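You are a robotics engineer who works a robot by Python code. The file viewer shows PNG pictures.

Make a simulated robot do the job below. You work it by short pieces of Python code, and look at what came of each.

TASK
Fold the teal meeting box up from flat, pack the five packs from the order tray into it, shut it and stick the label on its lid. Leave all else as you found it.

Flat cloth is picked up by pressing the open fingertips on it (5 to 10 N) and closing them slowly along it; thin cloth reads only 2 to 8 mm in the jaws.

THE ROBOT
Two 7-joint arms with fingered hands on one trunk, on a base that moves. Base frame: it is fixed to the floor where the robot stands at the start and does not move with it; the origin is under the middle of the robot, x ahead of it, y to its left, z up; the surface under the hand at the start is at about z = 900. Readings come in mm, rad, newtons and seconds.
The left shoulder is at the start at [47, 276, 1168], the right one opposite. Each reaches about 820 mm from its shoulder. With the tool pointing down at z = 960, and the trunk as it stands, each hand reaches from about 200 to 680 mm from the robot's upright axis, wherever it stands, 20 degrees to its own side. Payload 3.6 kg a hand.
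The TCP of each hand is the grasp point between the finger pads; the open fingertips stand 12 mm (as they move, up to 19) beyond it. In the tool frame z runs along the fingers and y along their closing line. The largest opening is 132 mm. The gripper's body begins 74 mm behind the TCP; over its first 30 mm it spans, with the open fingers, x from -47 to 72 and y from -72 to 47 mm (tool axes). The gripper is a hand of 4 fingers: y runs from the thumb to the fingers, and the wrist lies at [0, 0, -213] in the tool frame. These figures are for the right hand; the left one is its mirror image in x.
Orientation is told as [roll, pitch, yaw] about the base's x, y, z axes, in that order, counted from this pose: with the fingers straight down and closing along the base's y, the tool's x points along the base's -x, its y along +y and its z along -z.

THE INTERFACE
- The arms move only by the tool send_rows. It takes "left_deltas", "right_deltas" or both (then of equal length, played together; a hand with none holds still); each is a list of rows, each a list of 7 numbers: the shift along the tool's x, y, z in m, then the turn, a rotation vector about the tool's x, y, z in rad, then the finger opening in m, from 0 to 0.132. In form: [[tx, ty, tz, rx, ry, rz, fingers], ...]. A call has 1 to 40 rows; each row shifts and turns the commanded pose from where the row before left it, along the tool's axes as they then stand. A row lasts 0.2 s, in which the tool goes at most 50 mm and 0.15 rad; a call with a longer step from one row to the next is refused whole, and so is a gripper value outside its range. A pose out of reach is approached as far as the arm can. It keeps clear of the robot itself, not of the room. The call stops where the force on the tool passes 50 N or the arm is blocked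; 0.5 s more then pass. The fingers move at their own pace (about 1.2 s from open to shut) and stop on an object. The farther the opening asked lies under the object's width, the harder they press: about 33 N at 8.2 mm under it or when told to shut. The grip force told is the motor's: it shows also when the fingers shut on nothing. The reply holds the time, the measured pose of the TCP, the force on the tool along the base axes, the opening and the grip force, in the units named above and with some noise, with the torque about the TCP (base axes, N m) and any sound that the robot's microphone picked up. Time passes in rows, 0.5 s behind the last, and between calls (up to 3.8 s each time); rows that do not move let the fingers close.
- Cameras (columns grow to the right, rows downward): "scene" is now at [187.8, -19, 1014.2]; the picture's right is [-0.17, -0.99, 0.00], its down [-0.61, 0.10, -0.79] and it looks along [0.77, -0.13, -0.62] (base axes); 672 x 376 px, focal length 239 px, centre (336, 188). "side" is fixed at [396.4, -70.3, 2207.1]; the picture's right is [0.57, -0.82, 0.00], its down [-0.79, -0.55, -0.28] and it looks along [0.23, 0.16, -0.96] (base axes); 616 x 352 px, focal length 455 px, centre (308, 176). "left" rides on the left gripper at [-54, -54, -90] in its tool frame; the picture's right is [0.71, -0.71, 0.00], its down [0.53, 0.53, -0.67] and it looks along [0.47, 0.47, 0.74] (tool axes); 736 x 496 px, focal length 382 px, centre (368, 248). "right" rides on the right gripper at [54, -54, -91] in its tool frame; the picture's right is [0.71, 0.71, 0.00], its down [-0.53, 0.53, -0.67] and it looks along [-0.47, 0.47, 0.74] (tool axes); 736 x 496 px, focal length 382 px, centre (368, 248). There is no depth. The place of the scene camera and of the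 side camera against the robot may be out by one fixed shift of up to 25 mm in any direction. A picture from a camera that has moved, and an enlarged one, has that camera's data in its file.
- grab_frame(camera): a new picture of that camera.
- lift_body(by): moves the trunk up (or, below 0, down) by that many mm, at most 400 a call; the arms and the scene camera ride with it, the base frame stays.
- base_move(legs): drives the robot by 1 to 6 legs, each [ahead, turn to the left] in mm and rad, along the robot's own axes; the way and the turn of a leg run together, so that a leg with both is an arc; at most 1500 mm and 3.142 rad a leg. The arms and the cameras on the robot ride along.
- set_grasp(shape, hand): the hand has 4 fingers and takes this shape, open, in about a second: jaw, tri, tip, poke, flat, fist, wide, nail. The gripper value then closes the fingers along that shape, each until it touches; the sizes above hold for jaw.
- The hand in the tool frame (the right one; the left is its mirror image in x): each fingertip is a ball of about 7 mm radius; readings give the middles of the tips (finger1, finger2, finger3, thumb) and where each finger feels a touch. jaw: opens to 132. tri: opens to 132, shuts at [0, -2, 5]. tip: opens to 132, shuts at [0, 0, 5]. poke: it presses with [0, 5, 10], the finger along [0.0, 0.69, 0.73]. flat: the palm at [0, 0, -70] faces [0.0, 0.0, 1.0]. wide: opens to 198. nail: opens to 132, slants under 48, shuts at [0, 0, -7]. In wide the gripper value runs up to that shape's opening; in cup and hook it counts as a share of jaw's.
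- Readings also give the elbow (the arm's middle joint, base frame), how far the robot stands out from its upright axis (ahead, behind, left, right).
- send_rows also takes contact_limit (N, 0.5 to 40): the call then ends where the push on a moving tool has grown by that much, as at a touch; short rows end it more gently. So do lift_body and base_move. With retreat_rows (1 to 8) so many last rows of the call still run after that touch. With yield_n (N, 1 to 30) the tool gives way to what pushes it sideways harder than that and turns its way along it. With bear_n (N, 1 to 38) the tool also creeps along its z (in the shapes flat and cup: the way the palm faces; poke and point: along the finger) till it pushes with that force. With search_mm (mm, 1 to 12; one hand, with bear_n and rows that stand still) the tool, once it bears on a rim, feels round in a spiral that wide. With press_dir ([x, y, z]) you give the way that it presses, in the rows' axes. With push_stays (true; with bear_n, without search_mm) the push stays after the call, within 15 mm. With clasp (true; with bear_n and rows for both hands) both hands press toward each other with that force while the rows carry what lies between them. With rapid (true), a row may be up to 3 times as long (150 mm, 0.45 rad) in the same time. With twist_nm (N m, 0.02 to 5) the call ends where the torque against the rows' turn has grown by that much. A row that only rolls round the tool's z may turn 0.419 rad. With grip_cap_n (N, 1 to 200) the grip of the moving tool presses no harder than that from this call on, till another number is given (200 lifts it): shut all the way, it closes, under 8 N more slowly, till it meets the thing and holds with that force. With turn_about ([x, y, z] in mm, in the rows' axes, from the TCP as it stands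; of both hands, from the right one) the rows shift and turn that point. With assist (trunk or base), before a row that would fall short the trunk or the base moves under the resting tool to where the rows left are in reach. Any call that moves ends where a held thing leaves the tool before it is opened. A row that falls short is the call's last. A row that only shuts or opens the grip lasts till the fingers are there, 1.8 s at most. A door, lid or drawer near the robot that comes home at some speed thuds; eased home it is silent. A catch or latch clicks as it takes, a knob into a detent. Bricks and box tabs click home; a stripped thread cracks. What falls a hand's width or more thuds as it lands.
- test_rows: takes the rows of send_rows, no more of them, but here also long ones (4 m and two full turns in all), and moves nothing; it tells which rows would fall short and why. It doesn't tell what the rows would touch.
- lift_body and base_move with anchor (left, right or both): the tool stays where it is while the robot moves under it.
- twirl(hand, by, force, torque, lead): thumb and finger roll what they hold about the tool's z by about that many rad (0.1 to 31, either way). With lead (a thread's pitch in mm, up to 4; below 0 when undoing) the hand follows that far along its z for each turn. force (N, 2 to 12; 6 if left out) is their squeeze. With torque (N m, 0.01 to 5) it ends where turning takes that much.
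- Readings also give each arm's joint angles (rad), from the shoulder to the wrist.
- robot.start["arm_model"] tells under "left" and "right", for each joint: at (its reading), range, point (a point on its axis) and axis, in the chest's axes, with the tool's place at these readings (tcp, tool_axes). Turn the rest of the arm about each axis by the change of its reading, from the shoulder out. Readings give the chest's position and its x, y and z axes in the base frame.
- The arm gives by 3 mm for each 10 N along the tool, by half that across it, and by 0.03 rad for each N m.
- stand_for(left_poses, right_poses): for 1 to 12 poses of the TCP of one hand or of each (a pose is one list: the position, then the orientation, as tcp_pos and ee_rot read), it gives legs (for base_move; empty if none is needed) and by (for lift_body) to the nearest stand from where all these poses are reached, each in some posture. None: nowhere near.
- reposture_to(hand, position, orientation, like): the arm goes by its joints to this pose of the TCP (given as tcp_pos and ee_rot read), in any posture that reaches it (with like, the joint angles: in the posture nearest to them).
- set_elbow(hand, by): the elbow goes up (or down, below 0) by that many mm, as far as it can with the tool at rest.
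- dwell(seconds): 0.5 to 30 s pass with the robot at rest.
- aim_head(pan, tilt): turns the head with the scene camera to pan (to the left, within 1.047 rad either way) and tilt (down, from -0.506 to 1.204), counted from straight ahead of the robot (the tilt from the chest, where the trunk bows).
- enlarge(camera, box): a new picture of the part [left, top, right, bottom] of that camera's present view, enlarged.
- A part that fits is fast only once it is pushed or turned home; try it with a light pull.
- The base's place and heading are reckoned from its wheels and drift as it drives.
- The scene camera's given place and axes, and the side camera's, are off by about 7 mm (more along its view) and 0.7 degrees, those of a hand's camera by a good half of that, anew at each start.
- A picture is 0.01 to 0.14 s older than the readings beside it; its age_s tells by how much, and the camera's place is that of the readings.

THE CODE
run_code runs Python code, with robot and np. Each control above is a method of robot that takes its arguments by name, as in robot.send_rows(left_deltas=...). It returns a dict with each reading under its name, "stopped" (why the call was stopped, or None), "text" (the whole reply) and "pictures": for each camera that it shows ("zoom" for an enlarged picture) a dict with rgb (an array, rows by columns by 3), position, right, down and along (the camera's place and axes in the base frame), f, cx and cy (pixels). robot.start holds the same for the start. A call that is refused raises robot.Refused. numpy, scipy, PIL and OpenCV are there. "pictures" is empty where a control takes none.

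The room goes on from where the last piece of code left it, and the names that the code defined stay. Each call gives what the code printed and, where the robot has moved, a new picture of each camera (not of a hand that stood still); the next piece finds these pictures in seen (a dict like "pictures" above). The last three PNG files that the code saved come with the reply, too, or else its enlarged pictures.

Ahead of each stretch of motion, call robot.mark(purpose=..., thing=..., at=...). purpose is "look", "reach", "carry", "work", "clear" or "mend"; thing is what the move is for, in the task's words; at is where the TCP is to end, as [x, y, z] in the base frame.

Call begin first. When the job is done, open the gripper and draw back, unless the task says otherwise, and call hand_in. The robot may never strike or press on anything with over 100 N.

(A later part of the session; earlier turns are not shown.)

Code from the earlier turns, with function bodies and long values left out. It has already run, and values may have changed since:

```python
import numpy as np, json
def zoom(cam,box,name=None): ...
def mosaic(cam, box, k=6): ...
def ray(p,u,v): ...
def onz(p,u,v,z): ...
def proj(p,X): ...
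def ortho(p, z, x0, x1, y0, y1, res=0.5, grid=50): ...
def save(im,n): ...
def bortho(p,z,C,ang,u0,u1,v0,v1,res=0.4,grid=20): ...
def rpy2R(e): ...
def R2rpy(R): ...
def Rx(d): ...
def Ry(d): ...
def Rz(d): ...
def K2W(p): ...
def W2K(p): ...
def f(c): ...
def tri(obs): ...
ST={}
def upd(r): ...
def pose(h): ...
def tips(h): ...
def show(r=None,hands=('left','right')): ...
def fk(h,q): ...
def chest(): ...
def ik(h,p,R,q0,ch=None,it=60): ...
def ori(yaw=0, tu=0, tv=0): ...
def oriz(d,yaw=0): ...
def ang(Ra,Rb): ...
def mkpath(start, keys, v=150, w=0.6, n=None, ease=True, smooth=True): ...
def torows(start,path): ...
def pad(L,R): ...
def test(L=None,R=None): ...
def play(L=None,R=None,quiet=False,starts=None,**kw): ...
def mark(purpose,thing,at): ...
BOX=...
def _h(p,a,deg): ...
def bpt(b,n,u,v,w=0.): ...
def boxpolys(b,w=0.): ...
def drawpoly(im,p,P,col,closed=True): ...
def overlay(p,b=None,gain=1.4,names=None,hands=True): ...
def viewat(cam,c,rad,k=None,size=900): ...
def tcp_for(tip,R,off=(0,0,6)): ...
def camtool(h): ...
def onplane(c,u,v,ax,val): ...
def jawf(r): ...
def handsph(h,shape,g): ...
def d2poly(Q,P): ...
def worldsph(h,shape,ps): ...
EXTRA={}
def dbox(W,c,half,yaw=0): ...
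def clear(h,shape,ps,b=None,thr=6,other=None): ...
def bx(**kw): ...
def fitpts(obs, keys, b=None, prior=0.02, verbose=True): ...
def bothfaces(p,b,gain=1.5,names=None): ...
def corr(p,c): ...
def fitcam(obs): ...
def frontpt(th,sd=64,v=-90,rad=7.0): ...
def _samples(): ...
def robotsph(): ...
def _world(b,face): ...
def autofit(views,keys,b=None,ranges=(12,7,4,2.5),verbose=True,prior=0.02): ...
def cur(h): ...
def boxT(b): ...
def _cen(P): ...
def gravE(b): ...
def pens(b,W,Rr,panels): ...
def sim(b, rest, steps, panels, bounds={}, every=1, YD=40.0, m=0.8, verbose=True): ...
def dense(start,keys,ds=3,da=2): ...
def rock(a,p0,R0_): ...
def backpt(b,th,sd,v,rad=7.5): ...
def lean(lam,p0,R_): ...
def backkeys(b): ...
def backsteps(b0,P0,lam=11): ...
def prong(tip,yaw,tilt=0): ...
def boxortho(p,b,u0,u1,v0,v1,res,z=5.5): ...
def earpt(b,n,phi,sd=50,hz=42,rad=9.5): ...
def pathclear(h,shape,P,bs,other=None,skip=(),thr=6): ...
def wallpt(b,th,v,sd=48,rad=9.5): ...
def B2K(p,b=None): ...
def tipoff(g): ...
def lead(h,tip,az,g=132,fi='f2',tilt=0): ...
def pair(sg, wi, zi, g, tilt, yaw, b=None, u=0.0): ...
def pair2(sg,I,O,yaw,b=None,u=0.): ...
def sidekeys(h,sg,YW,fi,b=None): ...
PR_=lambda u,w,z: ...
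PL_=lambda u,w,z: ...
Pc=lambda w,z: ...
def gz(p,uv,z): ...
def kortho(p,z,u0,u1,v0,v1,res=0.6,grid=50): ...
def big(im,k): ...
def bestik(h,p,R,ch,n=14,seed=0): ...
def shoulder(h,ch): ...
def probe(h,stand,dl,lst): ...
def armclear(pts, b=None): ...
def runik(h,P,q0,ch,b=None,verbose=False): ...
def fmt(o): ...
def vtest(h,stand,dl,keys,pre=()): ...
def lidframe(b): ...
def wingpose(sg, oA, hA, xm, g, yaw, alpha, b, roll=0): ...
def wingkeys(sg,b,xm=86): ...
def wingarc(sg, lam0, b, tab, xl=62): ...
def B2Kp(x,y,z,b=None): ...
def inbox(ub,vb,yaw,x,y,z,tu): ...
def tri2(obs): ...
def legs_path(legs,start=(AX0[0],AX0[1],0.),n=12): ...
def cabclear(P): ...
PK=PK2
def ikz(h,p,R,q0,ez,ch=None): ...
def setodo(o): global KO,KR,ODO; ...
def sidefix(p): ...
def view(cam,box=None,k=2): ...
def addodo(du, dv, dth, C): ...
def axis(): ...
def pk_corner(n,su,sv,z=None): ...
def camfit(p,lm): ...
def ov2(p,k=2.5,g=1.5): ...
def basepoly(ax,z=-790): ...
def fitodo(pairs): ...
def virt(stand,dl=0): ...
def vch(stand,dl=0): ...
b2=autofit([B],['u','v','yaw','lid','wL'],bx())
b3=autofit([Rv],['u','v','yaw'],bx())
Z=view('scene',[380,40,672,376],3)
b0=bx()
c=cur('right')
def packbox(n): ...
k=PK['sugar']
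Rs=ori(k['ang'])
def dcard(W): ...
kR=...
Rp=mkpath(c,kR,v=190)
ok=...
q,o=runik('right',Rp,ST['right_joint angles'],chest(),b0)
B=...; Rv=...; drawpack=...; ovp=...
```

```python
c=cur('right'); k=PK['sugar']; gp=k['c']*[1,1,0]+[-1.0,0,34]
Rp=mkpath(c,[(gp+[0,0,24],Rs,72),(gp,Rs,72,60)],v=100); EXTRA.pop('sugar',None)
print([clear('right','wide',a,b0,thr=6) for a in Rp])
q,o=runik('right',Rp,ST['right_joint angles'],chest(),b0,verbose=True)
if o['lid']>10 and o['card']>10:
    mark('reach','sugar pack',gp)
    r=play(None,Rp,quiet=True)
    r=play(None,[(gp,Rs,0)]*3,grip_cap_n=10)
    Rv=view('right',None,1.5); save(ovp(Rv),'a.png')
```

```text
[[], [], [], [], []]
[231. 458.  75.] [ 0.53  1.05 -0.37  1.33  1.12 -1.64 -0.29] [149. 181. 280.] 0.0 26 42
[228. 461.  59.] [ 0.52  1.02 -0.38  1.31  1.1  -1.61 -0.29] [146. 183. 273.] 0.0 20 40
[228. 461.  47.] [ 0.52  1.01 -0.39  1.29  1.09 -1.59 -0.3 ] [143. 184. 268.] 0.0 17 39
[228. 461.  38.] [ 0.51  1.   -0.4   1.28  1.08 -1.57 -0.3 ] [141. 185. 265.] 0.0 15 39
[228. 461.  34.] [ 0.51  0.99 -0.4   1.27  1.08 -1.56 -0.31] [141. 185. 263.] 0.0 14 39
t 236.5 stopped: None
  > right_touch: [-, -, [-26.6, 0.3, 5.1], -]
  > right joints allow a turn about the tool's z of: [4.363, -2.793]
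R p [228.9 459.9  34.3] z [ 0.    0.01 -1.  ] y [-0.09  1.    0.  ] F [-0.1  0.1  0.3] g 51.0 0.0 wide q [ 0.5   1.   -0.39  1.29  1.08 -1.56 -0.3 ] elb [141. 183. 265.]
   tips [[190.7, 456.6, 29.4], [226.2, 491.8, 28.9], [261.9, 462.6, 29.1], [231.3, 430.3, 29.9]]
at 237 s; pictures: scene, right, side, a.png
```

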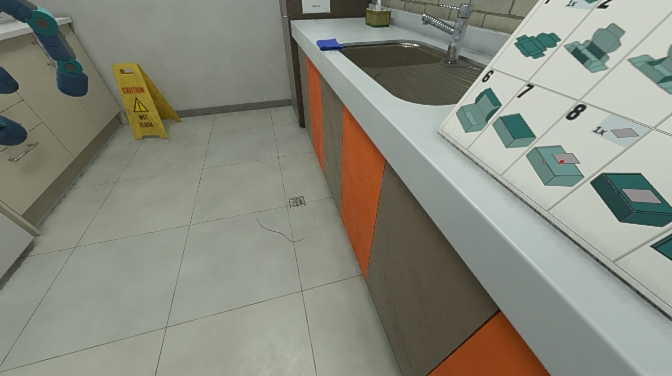

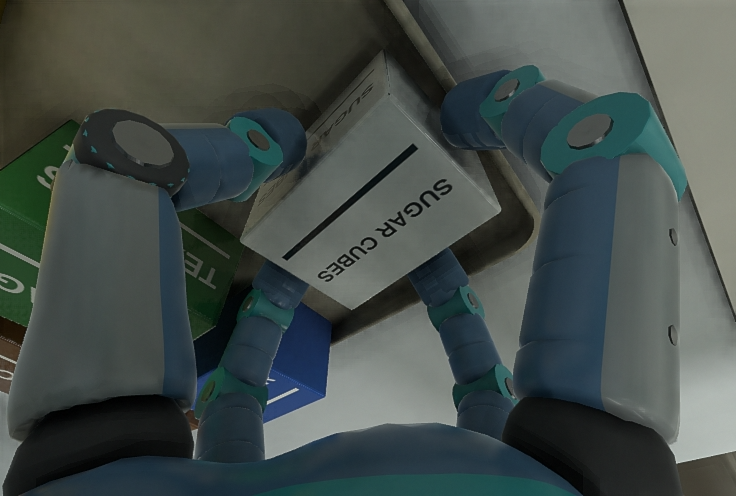

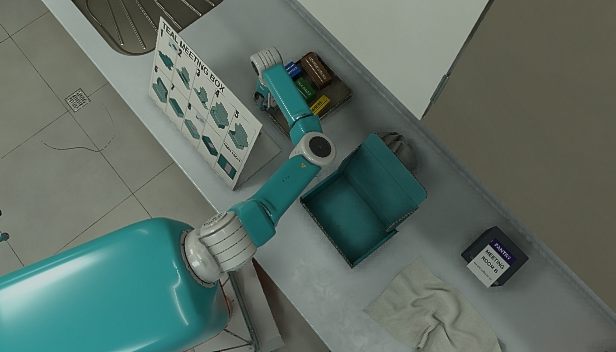

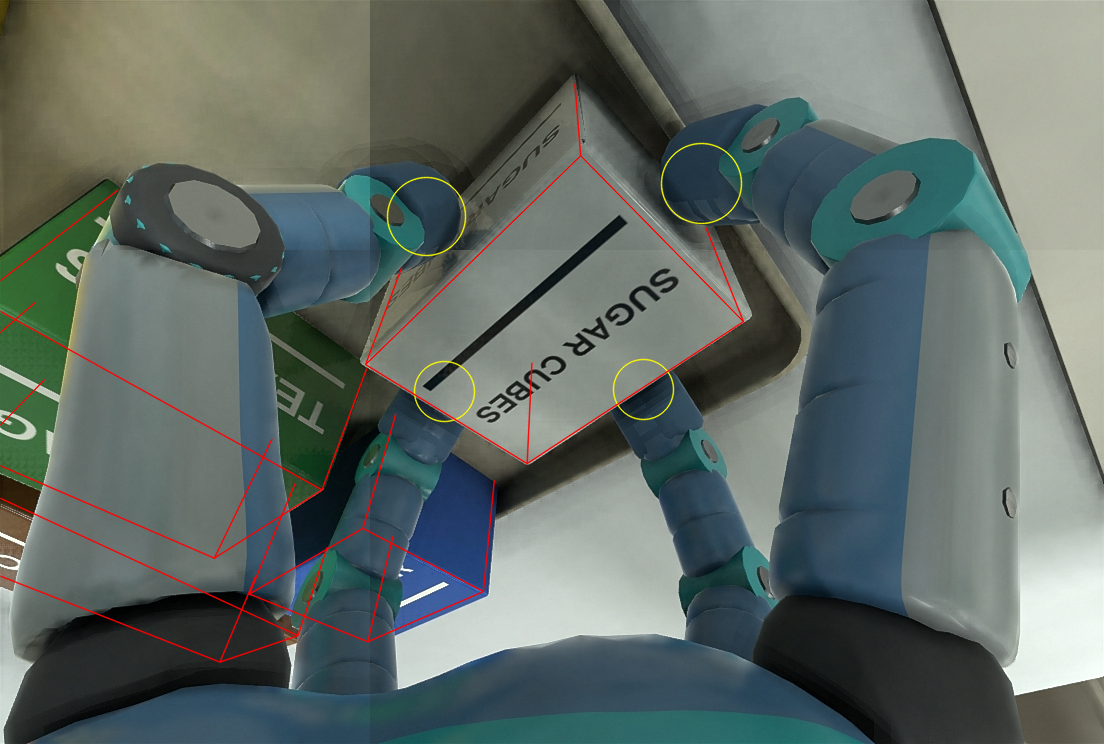

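```python
mark('carry','sugar pack',gp+[0,0,60])
r=play(None,[(gp,Rs,0)]*2+[(gp+[0,0,6],Rs,0),(gp+[1,-2,22],Rs,0),(gp+[3,-8,42],Rs,0),(gp+[4,-14,52],Rs,0)],starts={'right':(pose('right')[0],Rs,0)})
print(r['right_fingertips'],r['right_touch'] if 'right_touch' in r else None)
```

```text
t 238.2 stopped: None
  > right_touch: [[32.6, -0.1, 5.2], [0.3, 23.0, 5.0], [-27.4, 0.5, 5.0], [0.8, -21.4, 4.5]]
  > right joints allow a turn about the tool's z of: [3.491, -2.793]
R p [230.5 447.1  84.8] z [ 0.    0.01 -1.  ] y [-0.09  1.    0.  ] F [-1.  -0.8 -0.2] g 45.3 10.2 wide q [ 0.49  1.09 -0.33  1.41  1.15 -1.66 -0.26] elb [154. 167. 287.]
   tips [[193.4, 442.8, 79.7], [228.5, 473.9, 79.6], [260.9, 450.2, 80.0], [232.0, 421.1, 79.5]]
[[37.3, -1.0, 4.9], [-0.4, 26.8, 5.3], [-30.6, 0.3, 4.9], [0.8, -26.1, 5.2]] [[32.6, -0.1, 5.2], [0.3, 23.0, 5.0], [-27.4, 0.5, 5.0], [0.8, -21.4, 4.5]]
at 238 s; pictures: scene, right, side
```

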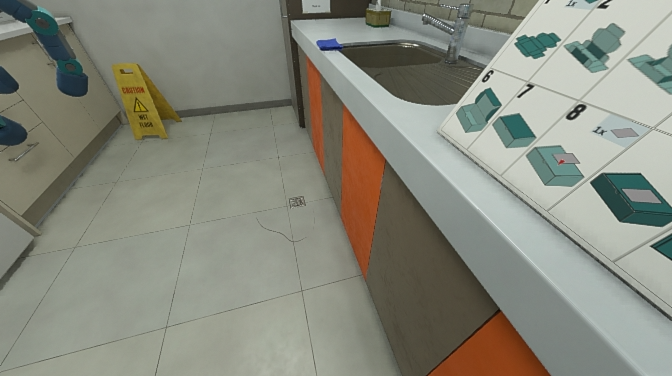

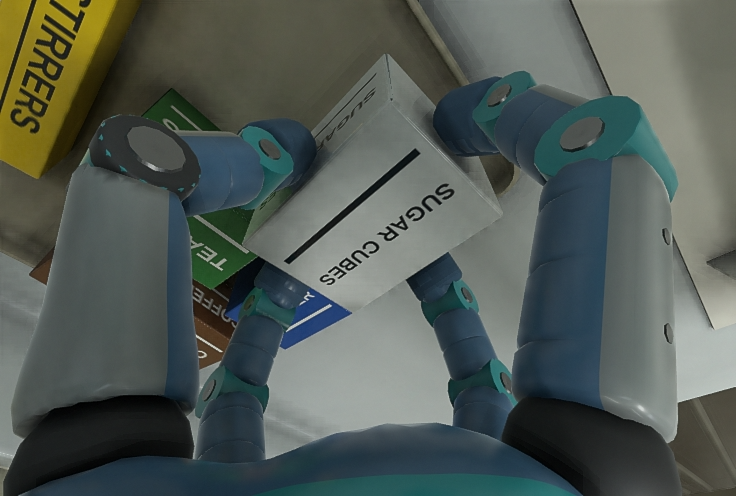

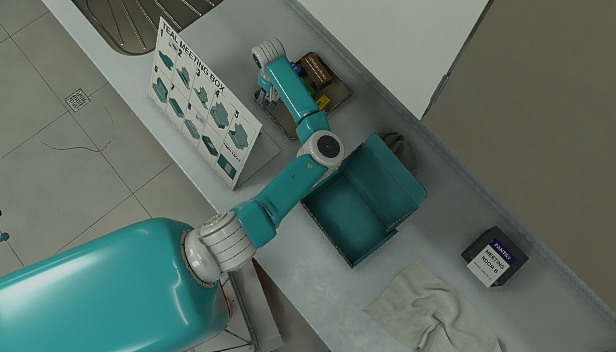

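```python
def tipsT(g): r_=g/2+7; return {'f1':np.array([r_,0,5.]),'f2':np.array([0,r_,5.]),'f3':np.array([-r_,0,5.]),'th':np.array([0,-r_,5.])}
def inB(p,R,g,b=None): b=b or BOX; return (B2Kp(p[0],p[1],p[2],b),Rz(b['yaw'])@R,g)
def cornerpose(cu,cv,a,bb,tau,g,zt,gap=7):
    # box coords: f1 behind the pack's front face, f2 beside its left face, hand leaning to the front left
    t=np.radians(tau); R=oriz([np.sin(t)*0.7071,-np.sin(t)*0.7071,-np.cos(t)],0); T=tipsT(g); a1,a2=R@T['f1'],R@T['f2']
    return inB([cu-a/2-gap-a1[0],cv+bb/2+gap-a2[1],zt-a1[2]],R,g)
def packat(cu,cv,n,turn=False,z0=3.3,b=None):
    b=b or BOX; k=PK[n]; h_=k['c'][2]-k.get('z0',3.5); a,bb=(k['b'],k['a']) if turn else (k['a'],k['b'])
    return (B2Kp(cu,cv,z0+h_/2,b),(a/2,bb/2,h_/2),b['yaw'])
b0=bx(); c=cur('right'); c=(pose('right')[0],Rs,0)
set1=inB([8,-44,34.8],ori(0),0)
kR=[(np.array([230,390,118.]),ori(3),0),(np.array([218,318,124.]),ori(0),0),(np.array([165,225,124.]),ori(-6),0),(np.array([124,135,124.]),ori(-10),0),inB([-12,-10,122],ori(-3),0),inB([2,-38,92],ori(0),0)]
Rp=mkpath(c,kR,v=190); print(len(Rp))
for i,a in enumerate(Rp+[set1]):
    cl=clear('right','wide',(a[0],a[1],56),b0,thr=14)
    if cl: print(i,a[0].round(0),cl)
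a_,b_=58.7,43.8
sl=[(set1[0],set1[1],70),cornerpose(7,-44,a_,b_,10,70,31,gap=9),cornerpose(13,-49,a_,b_,23,68,32),cornerpose(28,-62,a_,b_,33,54,32),cornerpose(42,-74.5,a_,b_,37,46,32)]
pos=[(4.7,-44),(4.7,-44),(13,-49),(28,-62),(42,-74.5)]
for s_,pp in zip(sl,pos):
    EXTRA['sugar']=packat(*pp,'sugar'); print(s_[0].round(0),clear('right','wide',s_,b0,thr=6))
EXTRA.pop('sugar')
q,o=runik('right',Rp+[set1]+sl,ST['right_joint angles'],chest(),b0); print(fmt(o),q.round(2)); test(None,Rp+[set1]+sl);
```

```text
15
9 [125. 143. 124.] [('f3m', 'wL', 8.7)]
15 [160.  -6.  35.] [('f3m', 'back', 5.7), ('f3m', 'lid', 6.2), ('thm', 'eBR', 12.1), ('thm', 'sR', 12.0), ('thm', 'pR', 7.2), ('thm', 'iR', 5.7)]
[160.  -6.  35.] [('f3m', 'back', 2.2), ('f3m', 'lid', 2.7), ('thm', 'pR', 3.6), ('thm', 'iR', 2.2), ('f1T', 'sugar', 1.1)]
[161. -17.  41.] [('thd', 'eBR', 4.5), ('thm', 'sR', 5.6), ('thm', 'pR', 0.5), ('thm', 'iR', -0.7), ('f1T', 'sugar', -1.6), ('f2T', 'sugar', 0.7)]
[166. -21.  48.] [('thd', 'eBR', 6.0), ('thd', 'pR', 2.8), ('thd', 'iR', 1.2), ('f1T', 'sugar', -1.3), ('f2T', 'sugar', -1.3)]
[172. -25.  49.] [('thd', 'iR', 4.8), ('f1T', 'sugar', -1.3), ('f2T', 'sugar', -1.3)]
[181. -34.  49.] [('f3d', 'back', 4.6), ('f3d', 'lid', 4.7), ('thd', 'eBR', 4.9), ('thd', 'pR', 2.0), ('thd', 'iR', 0.6), ('f1T', 'sugar', -1.3), ('f2T', 'sugar', -1.3)]
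{'err': 0.0, 'ea': 0.0, 'marg': 0.0, 'j': 1, 'at': [149.0, 11.0, 108.0], 'card': 42, 'lid': 30, 'ez': 290} [-1.06  0.72  0.47  2.27  0.35 -1.62 -0.34]
TEST every row is in reach
right fingertips at the last pose, as now bent (base frame): [[625.0, -75.0, 932.0], [667.0, -58.0, 936.0], [686.0, -85.0, 961.0], [649.0, -102.0, 959.0]]
at 238 s; pictures: scene, side
```

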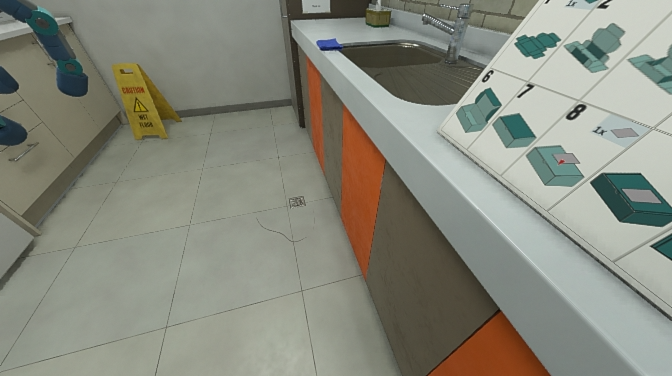

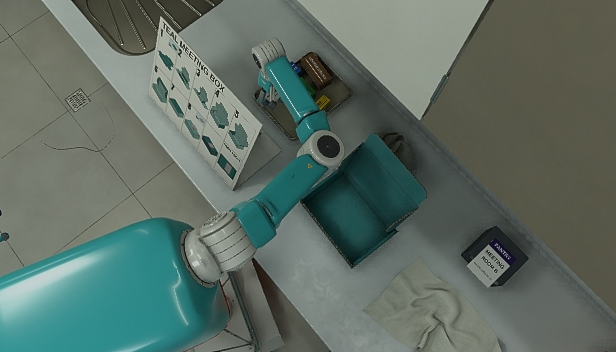

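```python
kR[3]=(np.array([121,135,124.]),ori(-12),0); kR[5]=inB([0,-34,92],ori(0),0)
Rp=mkpath(c,kR,v=190)
mark('carry','sugar pack',B2Kp(6,-38,35))
r=play(None,Rp,starts={'right':c})
Rv=view('right',None,2); b3=autofit([Rv],['u','v','yaw'],bx()); save(overlay(Rv,BOX,gain=1.9),'a.png')
```

```text
t 242.4 stopped: None
  > right_touch: [[32.6, -0.2, 5.2], [-0.2, 23.0, 5.2], [-26.4, 0.5, 5.1], [0.4, -21.5, 5.6]]
  > right joints allow a turn about the tool's z of: [3.84, -2.269]
R p [152.3   5.9  92.4] z [ 0.  0. -1.] y [0.05 1.   0.  ] F [-0.4 -0.7 -1.8] g 45.3 9.9 wide q [-1.05  0.61  0.94  2.2   1.18 -1.66 -0.72] elb [ -68. -181.  291.]
   tips [[115.0, 6.7, 87.4], [154.0, 32.6, 87.2], [182.9, 4.7, 87.6], [150.2, -20.2, 87.1]]
{'u': (153.1, 0.5), 'v': (38.8, 0.7), 'yaw': (-3.8, 0.5)} n 40 med 0.12
at 242 s; pictures: scene, right, side, a.png
```

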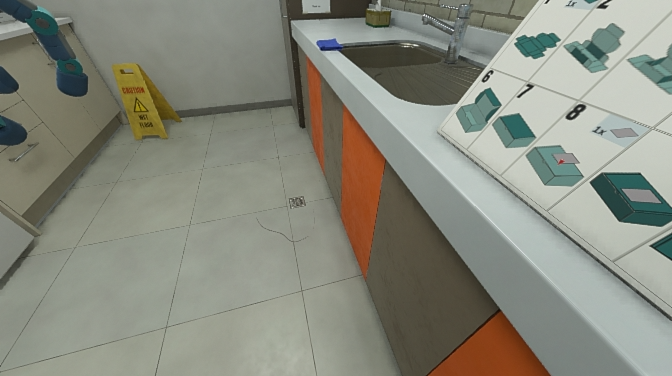

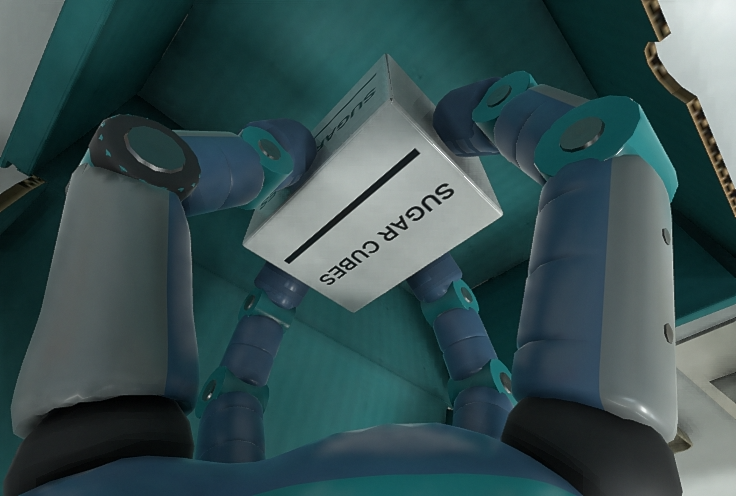

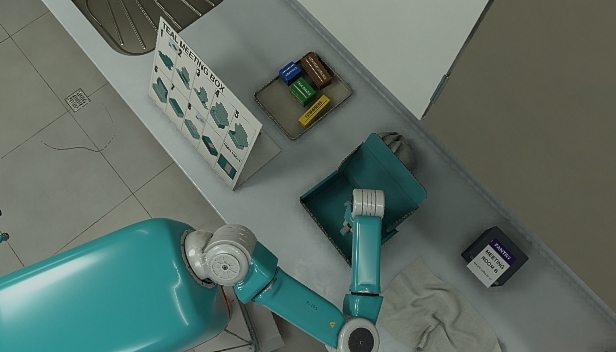

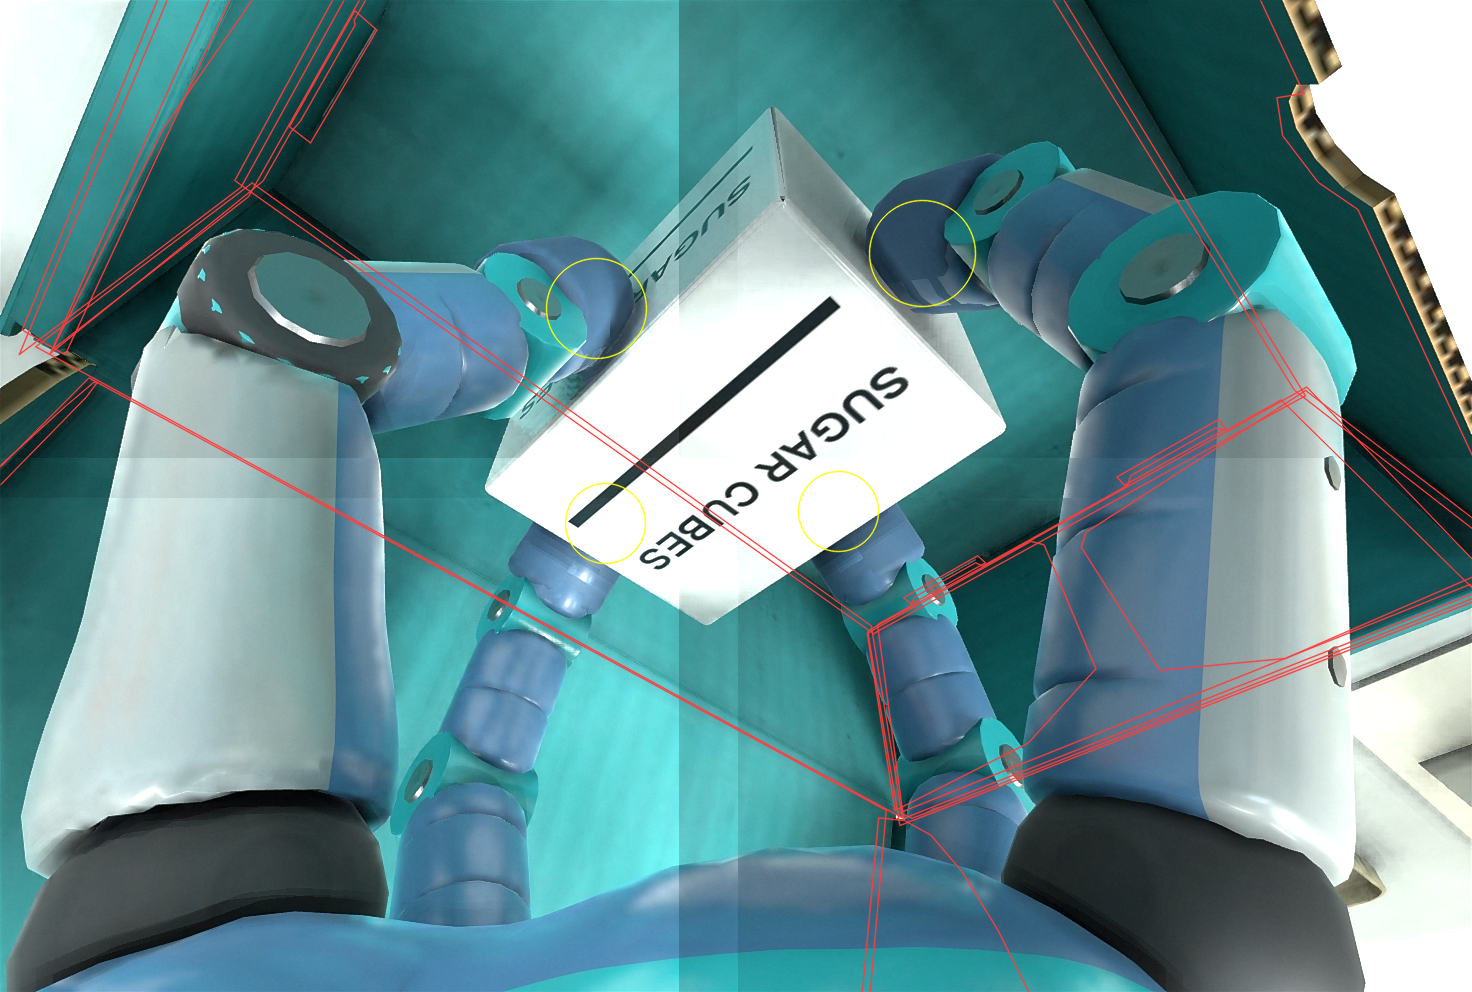

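```python
BOX.update(u=153.3,v=38.3,yaw=-3.5); b0=bx()
set1=inB([6,-39,34.6],ori(0),0); c=(pose('right')[0],pose('right')[1],0)
Rp=mkpath(c,[inB([5,-39,55],ori(0),0),set1+(50,)],v=110)
mark('carry','sugar pack',set1[0]); r=play(None,Rp,starts={'right':c})
sl=[cornerpose(3,-39.3,a_,b_,10,70,31,gap=9),cornerpose(11,-46,a_,b_,23,68,32),cornerpose(27,-61,a_,b_,33,54,32),cornerpose(42,-74,a_,b_,37,46,32)]
s0=(set1[0],set1[1],70)
Rp=[s0,s0]+mkpath(s0,sl,v=60,w=0.5)
mark('carry','sugar pack',sl[-1][0]); r=play(None,Rp,grip_cap_n=200)
B=view('side',[290,160,410,280],6); Rv=view('right',None,2)
PB={'sugar':dict(c=B2Kp(42,-74,39.0),a=58.7,b=43.8,ang=BOX['yaw'],z0=3.3)}
def ovb(p,gain=1.7):
    im=overlay(p,BOX,gain=gain)
    for n,k in PB.items(): drawpack(im,p,n,(255,255,0),k)
    return im
save(big(ovb(B),1.5),'a.png'); save(ovb(Rv),'b.png')
```

```text
t 243.9 stopped: None
  > right_touch: [[32.6, 0.5, 5.3], [-0.6, 22.8, 4.5], [-26.3, -0.8, 4.7], [-0.5, -21.8, 4.8]]
  > right joints allow a turn about the tool's z of: [4.189, -2.269]
R p [157.6  -1.2  34.6] z [-0. -0. -1.] y [ 0.06  1.   -0.  ] F [ 0.5 -0.4  0.1] g 45.3 9.7 wide q [-0.96  0.52  0.84  2.09  1.02 -1.61 -0.81] elb [ -83. -166.  255.]
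   tips [[120.3, 0.2, 29.8], [159.8, 25.5, 29.3], [188.2, -2.9, 29.6], [155.1, -27.2, 29.4]]
t 246.4 stopped: None
  > right_touch: [[23.0, 4.5, 5.7], [4.8, 21.7, 6.1], -, -]
  > right joints allow a turn about the tool's z of: [6.109, -2.793]
R p [179.7 -32.3  54.6] z [ 0.4  -0.46 -0.79] y [ 0.16  0.89 -0.43] F [-0.6  0.5 16. ] g 43.6 0.0 wide q [-0.98  0.56  0.56  2.3   0.26 -1.7  -0.52] elb [ -79. -168.  257.]
   tips [[163.5, -33.7, 45.3], [183.2, -15.9, 46.0], [207.9, -33.1, 62.9], [176.5, -60.9, 63.2]]
at 246 s; pictures: scene, right, side, a.png, b.png
```

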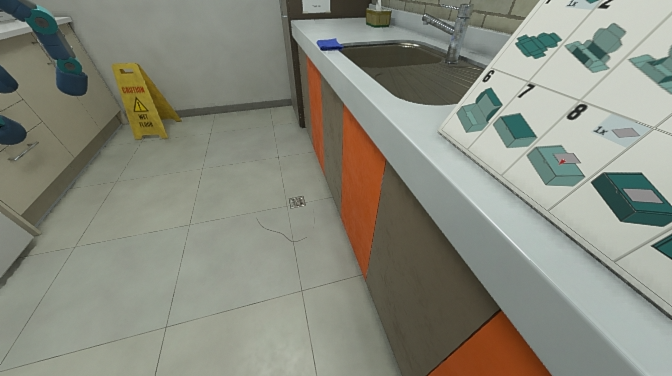

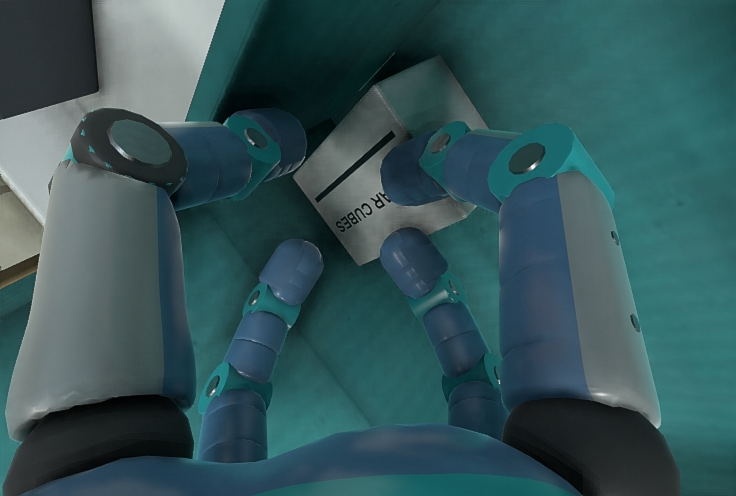

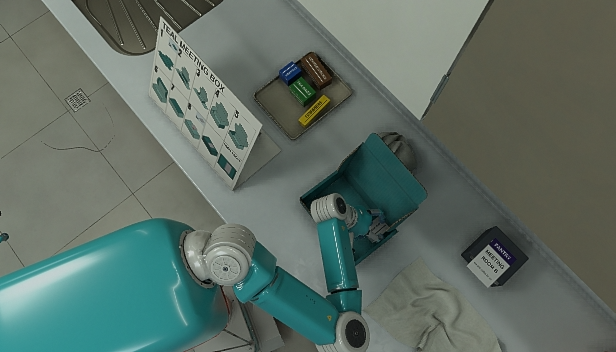

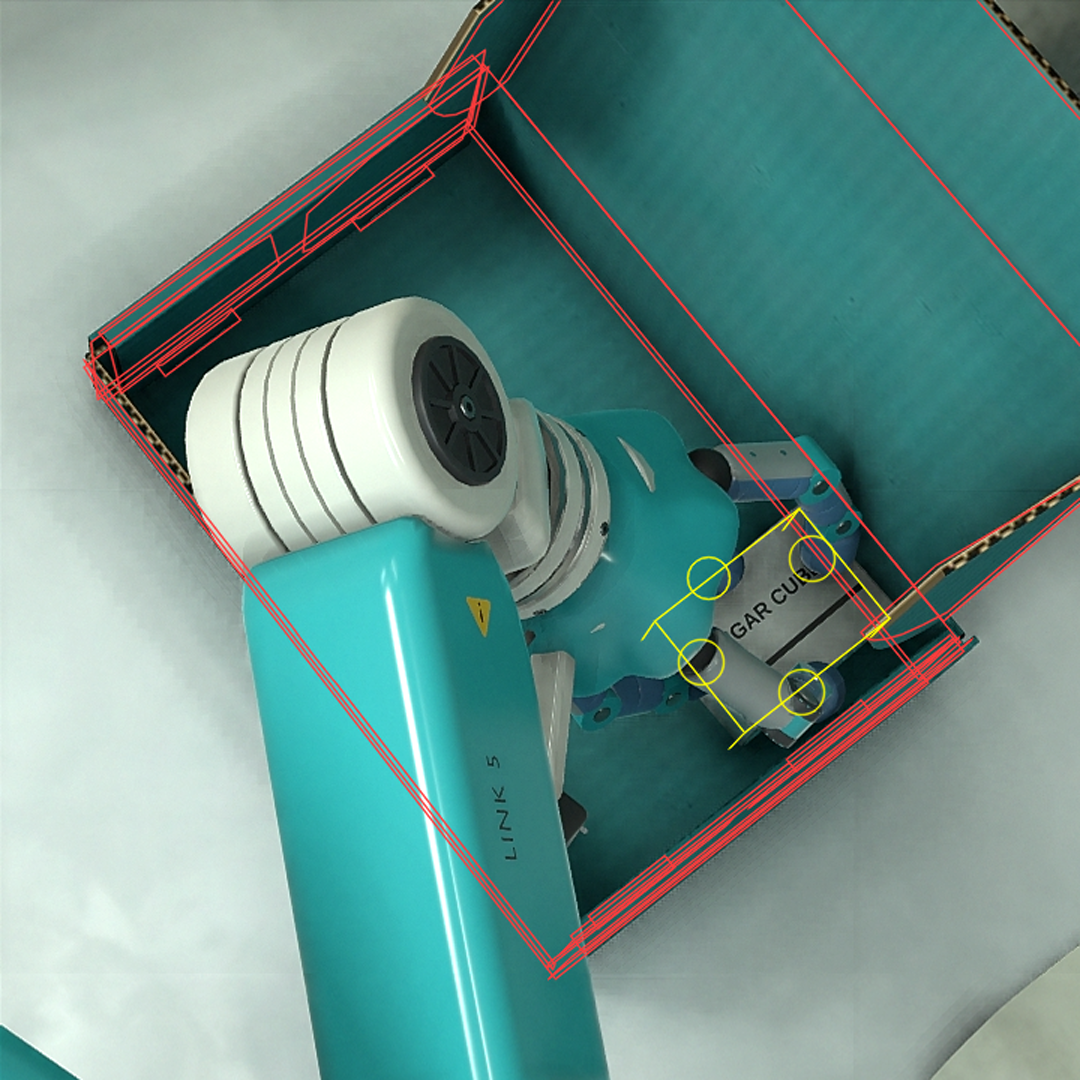

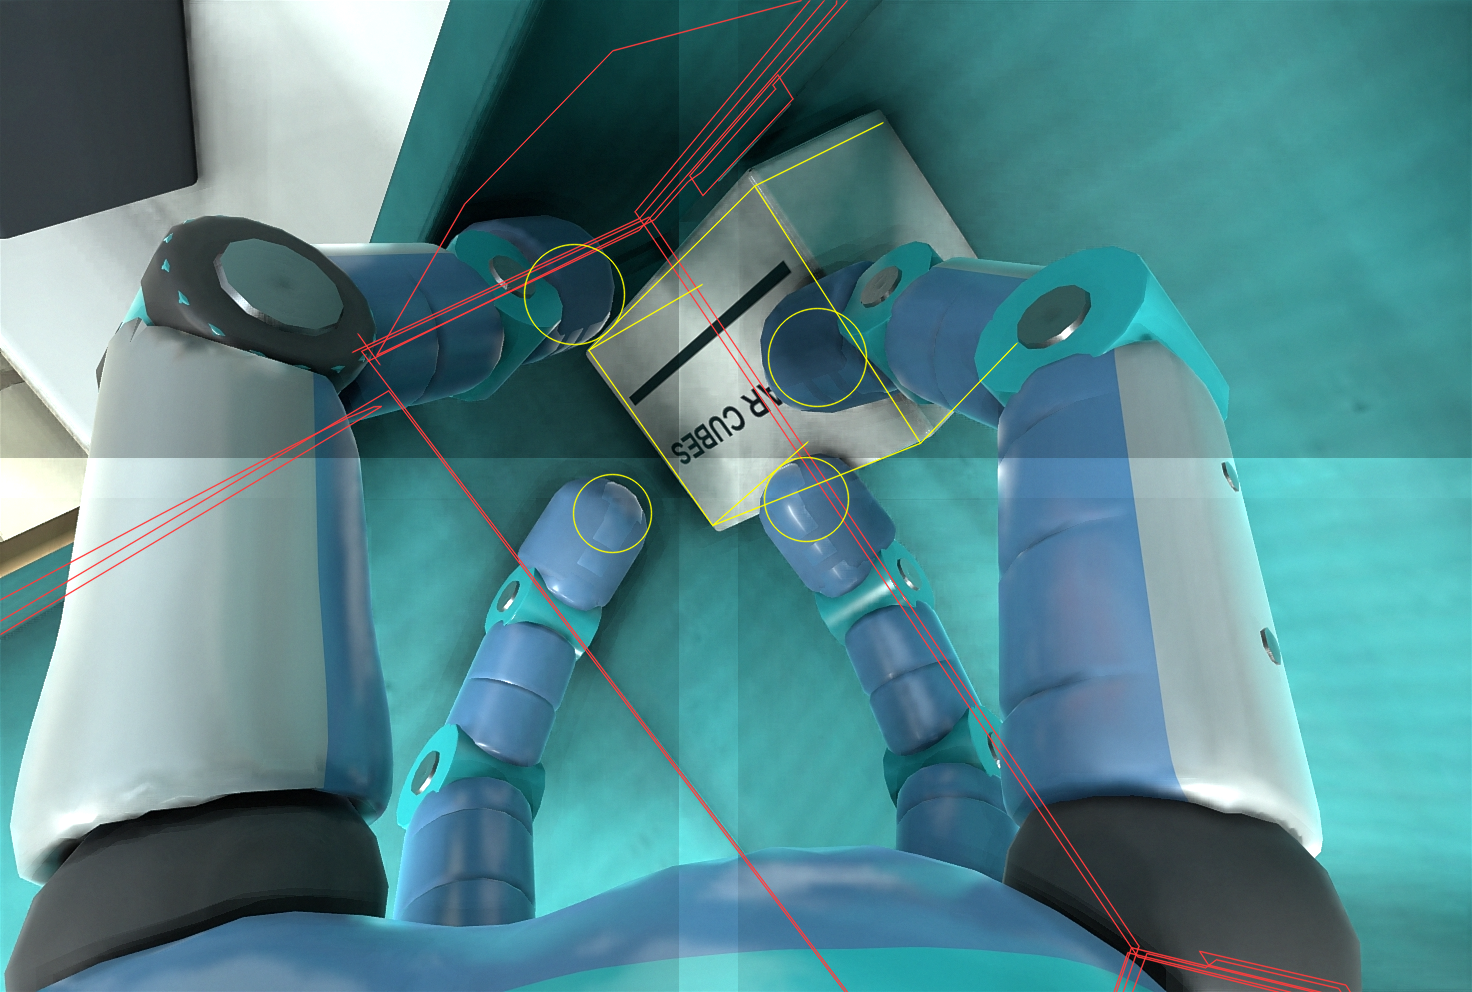

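```python
b0=bx(); c=cur('right'); pm=pose('right')[0]
EXTRA['sugar']=packat(42,-74,'sugar')
kout=[(pm+[-6,7,16],c[1],50,80),inB([-8,-22,92],oriz([0.2,-0.2,-1],-2),60),(np.array([122,110,122.]),ori(-12),64),(np.array([168,225,122.]),ori(-6),64),(np.array([250,350,112.]),ori(0),64)]
k=PK['creamer']
for tu,tv in[(0,0),(3,0),(5,0),(7,0),(5,3)]:
    Rc=ori(k['ang'],tu,tv); gp=k['c']*[1,1,0]+[0,6,39]
    P=mkpath(c,kout+[(gp+[0,4,45],Rc,64),(gp,Rc,64)],v=190); print(tu,tv,end=' '); t=robot.test_rows(right_deltas=torows(c,P))['text'].split('\n')[0]; print(t[:200])
Rc=ori(k['ang'],5,0); P=mkpath(c,kout+[(gp+[0,4,45],Rc,64),(gp,Rc,64)],v=190)
q,o=runik('right',P,ST['right_joint angles'],chest(),b0,verbose=True); print(fmt(o))
for i,a in enumerate(P):
    cl=clear('right','wide',a,b0,thr=8)
    if cl: print(i,a[0].round(0),cl)
```

```text
0 0 right hand would fall short: row 21, 22 (row 21: the arm is stretched; short by 8.0 mm and 0.0 rad; the last pose is in reach with the trunk moved by -50.0 mm; with assist the robot looks for a place 
3 0 every row is in reach
5 0 every row is in reach
7 0 every row is in reach
5 3 every row is in reach
[179. -31.  58.] [-0.98  0.57  0.56  2.3   0.26 -1.72 -0.52] [ -76. -167.  257.] 0.0 208 87
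[173. -25.  71.] [-0.98  0.57  0.58  2.35  0.29 -1.77 -0.51] [ -74. -168.  258.] 0.0 202 91
[166. -16.  78.] [-0.98  0.56  0.67  2.37  0.45 -1.78 -0.54] [ -77. -168.  259.] 0.0 208 95
[156.  -4.  84.] [-0.96  0.54  0.75  2.38  0.59 -1.8  -0.56] [ -78. -167.  256.] 0.0 212 100
[146.  12.  90.] [-0.94  0.54  0.82  2.39  0.74 -1.84 -0.57] [ -75. -163.  250.] 0.0 215 105
[137.  35. 100.] [-0.88  0.55  0.87  2.4   0.87 -1.92 -0.51] [ -64. -153.  239.] 0.0 209 107
[127.  72. 115.] [-0.78  0.59  0.9   2.42  1.01 -2.01 -0.38] [ -40. -136.  226.] 0.0 192 110
[122. 109. 122.] [-0.73  0.67  0.87  2.4   1.14 -1.99 -0.22] [ -13. -123.  228.] 0.0 174 107
[128. 144. 122.] [-0.63  0.74  0.78  2.37  1.14 -2.01 -0.15] [  18. -100.  224.] 0.0 143 98
[143. 179. 122.] [-0.52  0.83  0.69  2.3   1.14 -2.   -0.11] [ 50. -73. 226.] 0.0 113 80
[161. 212. 122.] [-0.4   0.9   0.59  2.2   1.13 -1.99 -0.11] [ 76. -43. 228.] 0.0 90 60
[179. 245. 122.] [-0.29  0.95  0.5   2.1   1.12 -1.98 -0.12] [ 97. -14. 232.] 0.0 75 49
[199. 275. 120.] [-0.17  1.    0.41  1.97  1.1  -1.95 -0.16] [114.  16. 237.] 0.0 72 35
[220. 305. 117.] [-0.05  1.03  0.31  1.84  1.08 -1.92 -0.21] [127.  45. 243.] 0.0 73 24
[241. 336. 114.] [ 0.09  1.04  0.21  1.69  1.06 -1.89 -0.28] [137.  77. 249.] 0.0 73 16
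[260. 369. 110.] [ 0.23  1.04  0.11  1.54  1.02 -1.86 -0.34] [143. 112. 255.] 0.0 68 15
[282. 410. 107.] [ 0.41  1.01 -0.01  1.33  0.95 -1.81 -0.4 ] [146. 158. 264.] 0.0 55 24
[303. 452. 102.] [ 0.6   0.96 -0.12  1.08  0.88 -1.74 -0.48] [142. 208. 277.] 0.0 32 59
[320. 487.  96.] [ 0.78  0.9  -0.21  0.81  0.81 -1.65 -0.58] [132. 256. 296.] 0.0 5 106
[328. 505.  87.] [ 0.9   0.85 -0.25  0.59  0.76 -1.55 -0.65] [121. 287. 311.] 0.0 -9 141
[329. 505.  61.] [ 0.9   0.82 -0.26  0.5   0.75 -1.47 -0.67] [114. 295. 306.] 0.0 -19 148
[329. 502.  39.] [ 0.91  0.79 -0.27  0.42  0.74 -1.4  -0.71] [109. 300. 303.] 0.0 -27 153
{'err': 0.0, 'ea': 0.0, 'marg': 0.0, 'j': 6, 'at': [127.0, 72.0, 115.0], 'card': -27, 'lid': 15, 'ez': 224}
0 [179. -31.  58.] [('f3d', 'back', 6.3), ('f3d', 'lid', 6.4), ('thd', 'pR', 5.2), ('thd', 'iR', 4.0), ('f1T', 'sugar', 0.4), ('f2T', 'sugar', 1.5)]
8 [128. 144. 122.] [('f3m', 'wL', 2.6)]
20 [329. 505.  61.] [('thT', 'tea', 6.5), ('f1T', 'creamer', 6.5), ('thT', 'creamer', 7.1)]
21 [329. 502.  39.] [('thd', 'tea', -7.1), ('f1T', 'creamer', 2.9), ('f3T', 'creamer', 3.9), ('thT', 'creamer', 3.1), ('f3d', 'coffee', 4.4)]
at 246 s; pictures: scene, side
```

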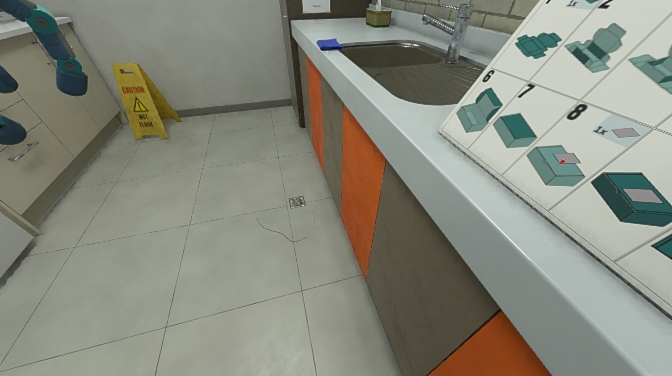

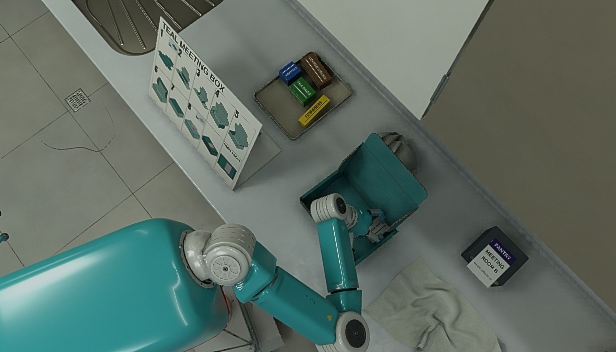

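```python
def jpath(h,q0,q1,g,b,n=12,thr=15,verbose=True):
    cp,cR=chest(); worst=999
    for t in np.linspace(0,1,n):
        pp,RR,pt,ax=fk(h,np.array(q0)+(np.array(q1)-np.array(q0))*t); ps=(cp+cR@pp,cR@RR,g); cl=clear(h,'wide',ps,b,thr=thr); ac=armclear(pt@cR.T+cp,b)
        worst=min([worst,*ac]+[x[2] for x in cl])
        if verbose: print(ps[0].round(0),ps[1][:,2].round(2),'elb',(pt[3]@cR.T+cp).round(0),np.round(ac),cl)
    return worst
kout=[(pm+[-6,7,16],c[1],50,80),inB([-8,-22,92],oriz([0.2,-0.2,-1],-2),60),(np.array([114,110,118.]),ori(-14),62),(np.array([160,220,118.]),ori(-8),64)]
P=mkpath(c,kout,v=170); q,o=runik('right',P,ST['right_joint angles'],chest(),b0); print(fmt(o),q.round(2))
Rc=ori(k['ang'],4,0); hov=gp+[-4,0,52]
for ez in(360,385):
    qH,e,pts=ikz('right',hov,Rc,[1.1,1.0,-1.3,0.55,1.7,-1.2,-0.5],ez); print(ez,qH.round(2),round(e,2),pts[3].round(0),np.round(armclear(pts,b0)))
    q2,o=runik('right',mkpath((hov,Rc,64),[(gp,Rc,64)],v=80),qH,chest(),b0); print(fmt(o))
print(jpath('right',q,qH,64,b0))
# the way back with that elbow
back=mkpath((gp,Rc,50),[(gp+[-4,-4,50],Rc,50),(np.array([250,360,118.]),Rc,50),(np.array([165,225,124.]),ori(-6,4),50),(np.array([119,135,124.]),ori(-12,4),50),inB([-12,-10,110],ori(0,4),50),inB([-14,-26,38],ori(0,4),50)],v=190)
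q3,o=runik('right',back,q2,chest(),b0,verbose=True)
```

```text
{'err': 0.0, 'ea': 0.0, 'marg': 0.0, 'j': 6, 'at': [131.0, 176.0, 118.0], 'card': 82, 'lid': 59, 'ez': 221} [-0.38  0.89  0.56  2.19  1.11 -2.   -0.08]
360 [ 1.06  1.06 -1.15  0.66  1.54 -1.33 -0.52] 0.0 [142. 273. 360.] [ 41. 154.]
{'err': 0.0, 'ea': 0.0, 'marg': 0.3, 'j': 4, 'at': [329.0, 502.0, 39.0], 'card': -5, 'lid': 153, 'ez': 328}
385 [ 1.21  1.08 -1.6   0.66  1.89 -1.21 -0.54] 0.0 [141. 282. 385.] [ 59. 177.]
{'err': 0.0, 'ea': 0.0, 'marg': 0.3, 'j': 4, 'at': [329.0, 502.0, 39.0], 'card': 2, 'lid': 172, 'ez': 336}
[160. 220. 118.] [ 0. -0. -1.] elb [ 77. -36. 224.] [82. 59.] []
[140. 271.  88.] [-0.15  0.02 -0.99] elb [ 92.   2. 216.] [40. 36.] [('f2d', 'CARD', -9.1), ('palm', 'CARD', 5.3)]
[118. 316.  63.] [-0.27  0.   -0.96] elb [105.  40. 213.] [18. 24.] [('f1p', 'CARD', -12.3), ('f2m', 'CARD', -21.0), ('f3T', 'CARD', -5.8), ('palm', 'CARD', -29.0), ('wrist', 'CARD', -15.3)]
[ 99. 354.  43.] [-0.35 -0.03 -0.94] elb [116.  78. 216.] [ 1. 21.] [('f1p', 'CARD', -21.0), ('f2p', 'CARD', -21.0), ('f3d', 'CARD', -18.9), ('thp', 'CARD', -19.4), ('palm', 'CARD', -29.0), ('wrist', 'CARD', -28.1), ('cam', 'CARD', -9.6), ('cable', 'CARD', 0.9)]
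[ 86. 385.  25.] [-0.4  -0.07 -0.91] elb [125. 114. 224.] [-9. 19.] [('f2T', 'counter', 12.3), ('f3T', 'counter', -4.2), ('thT', 'counter', 11.4), ('f1p', 'CARD', -21.0), ('f2p', 'CARD', -21.0), ('f3m', 'CARD', -19.5), ('thp', 'CARD', -21.0), ('palm', 'CARD', -29.0), ('wrist', 'CARD', -37.9), ('cam', 'CARD', -31.0), ('cable', 'CARD', -18.0)]
[ 82. 410.  10.] [-0.42 -0.11 -0.9 ] elb [132. 148. 237.] [-12.  20.] [('f1T', 'counter', 14.1), ('f2T', 'counter', -3.3), ('f3d', 'counter', -8.9), ('thT', 'counter', -2.7), ('f1p', 'CARD', -21.0), ('f2p', 'CARD', -21.0), ('f3m', 'CARD', -21.0), ('thp', 'CARD', -21.0), ('palm', 'CARD', -29.0), ('wrist', 'CARD', -41.7), ('cam', 'CARD', -31.0), ('cable', 'CARD', -18.0)]
[ 90. 430.  -1.] [-0.41 -0.14 -0.9 ] elb [137. 180. 254.] [-12.  33.] [('f1T', 'counter', 2.7), ('f2d', 'counter', -8.7), ('f3m', 'counter', -9.0), ('thd', 'counter', -8.4), ('f1p', 'CARD', -21.0), ('f2p', 'CARD', -21.0), ('f3m', 'CARD', -19.7), ('thp', 'CARD', -21.0), ('palm', 'CARD', -29.0), ('wrist', 'CARD', -36.6), ('cam', 'CARD', -31.0), ('cable', 'CARD', -18.0)]
[112. 448.  -7.] [-0.38 -0.15 -0.91] elb [141. 208. 275.] [-8. 58.] [('f1T', 'counter', -4.6), ('f2d', 'counter', -8.9), ('f3m', 'counter', -9.3), ('thd', 'counter', -8.7), ('f1p', 'CARD', -21.0), ('f2p', 'CARD', -21.0), ('f3m', 'CARD', -3.9), ('thm', 'CARD', -21.0), ('palm', 'CARD', -29.0), ('wrist', 'CARD', -20.4), ('cam', 'CARD', -31.0), ('cable', 'CARD', -18.0)]
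[148. 465.  -4.] [-0.31 -0.14 -0.94] elb [143. 233. 299.] [-1. 87.] [('f1T', 'counter', -4.8), ('f2d', 'counter', -8.8), ('f3d', 'counter', -9.0), ('thd', 'counter', -8.5), ('f1p', 'CARD', -21.0), ('f2m', 'CARD', -19.1), ('thd', 'CARD', -12.5), ('palm', 'CARD', -15.3), ('wrist', 'CARD', 7.8), ('cam', 'CARD', -28.3), ('cable', 'CARD', 2.4)]
[197. 480.  10.] [-0.21 -0.11 -0.97] elb [143. 253. 326.] [  9. 117.] [('f1T', 'counter', 5.7), ('f2T', 'counter', -6.3), ('f3d', 'counter', -8.4), ('thT', 'counter', -0.1), ('f1d', 'CARD', -8.8), ('cam', 'CARD', 7.5)]
[258. 493.  41.] [-0.09 -0.06 -0.99] elb [143. 270. 355.] [ 30. 148.] [('f3d', 'creamer', -8.7)]
[325. 502.  91.] [ 0.07 -0.   -1.  ] elb [141. 282. 385.] [ 59. 177.] []
-41.7
[328. 501.  61.] [ 1.15  1.   -1.59  0.52  1.92 -1.18 -0.61] [130. 295. 360.] 0.0 31 172
[324. 497.  90.] [ 1.2   1.11 -1.61  0.7   1.89 -1.2  -0.52] [144. 275. 388.] 0.0 63 174
[314. 479. 101.] [ 1.22  1.23 -1.63  0.93  1.86 -1.17 -0.42] [158. 245. 409.] 0.0 86 160
[296. 447. 109.] [ 1.24  1.39 -1.65  1.2   1.81 -1.12 -0.3 ] [170. 204. 432.] 0.0 103 147
[276. 407. 114.] [ 1.24  1.54 -1.67  1.45  1.76 -1.08 -0.2 ] [175. 161. 452.] 0.0 106 139
[255. 369. 117.] [ 1.23  1.67 -1.69  1.65  1.71 -1.04 -0.12] [173. 123. 467.] 0.0 96 132
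[237. 338. 120.] [ 1.23  1.77 -1.71  1.81  1.66 -1.02 -0.04] [169.  94. 478.] 0.0 82 128
[217. 307. 121.] [ 1.21  1.86 -1.72  1.95  1.61 -0.99  0.04] [161.  66. 488.] 0.0 67 126
[197. 277. 123.] [ 1.19  1.96 -1.74  2.08  1.56 -0.97  0.1 ] [151.  39. 498.] 0.0 61 126
[177. 246. 124.] [ 1.17  2.05 -1.76  2.2   1.5  -0.94  0.16] [138.  14. 507.] 0.0 67 127
[159. 215. 124.] [ 1.14  2.15 -1.79  2.3   1.44 -0.9   0.21] [122. -10. 518.] 0.0 83 116
[137. 183. 124.] [ 1.1   2.25 -1.83  2.41  1.37 -0.85  0.26] [103. -32. 529.] 0.0 107 113
[121. 150. 124.] [ 1.06  2.35 -1.89  2.48  1.31 -0.8   0.27] [ 81. -52. 541.] 0.0 135 116
[121. 115. 123.] [ 1.02  2.45 -1.95  2.48  1.3  -0.72  0.15] [ 56. -69. 554.] 0.0 169 116
[130.  73. 120.] [ 0.96  2.52 -2.03  2.42  1.36 -0.61 -0.09] [ 36. -77. 567.] 0.0 209 118
[139.  38. 114.] [ 0.92  2.55 -2.1   2.35  1.42 -0.52 -0.3 ] [ 28. -79. 572.] 0.0 241 121
[141.  23. 100.] [ 0.93  2.52 -2.18  2.31  1.39 -0.46 -0.33] [ 35. -77. 568.] 0.0 254 104
[139.  14.  62.] [ 1.02  2.41 -2.37  2.25  1.15 -0.37 -0.12] [ 62. -70. 543.] 0.0 259 76
[138.  13.  38.] [ 1.15  2.35 -2.52  2.2   1.   -0.36  0.01] [ 75. -69. 523.] 0.0 260 65
at 246 s; pictures: none, as the robot has not moved
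```

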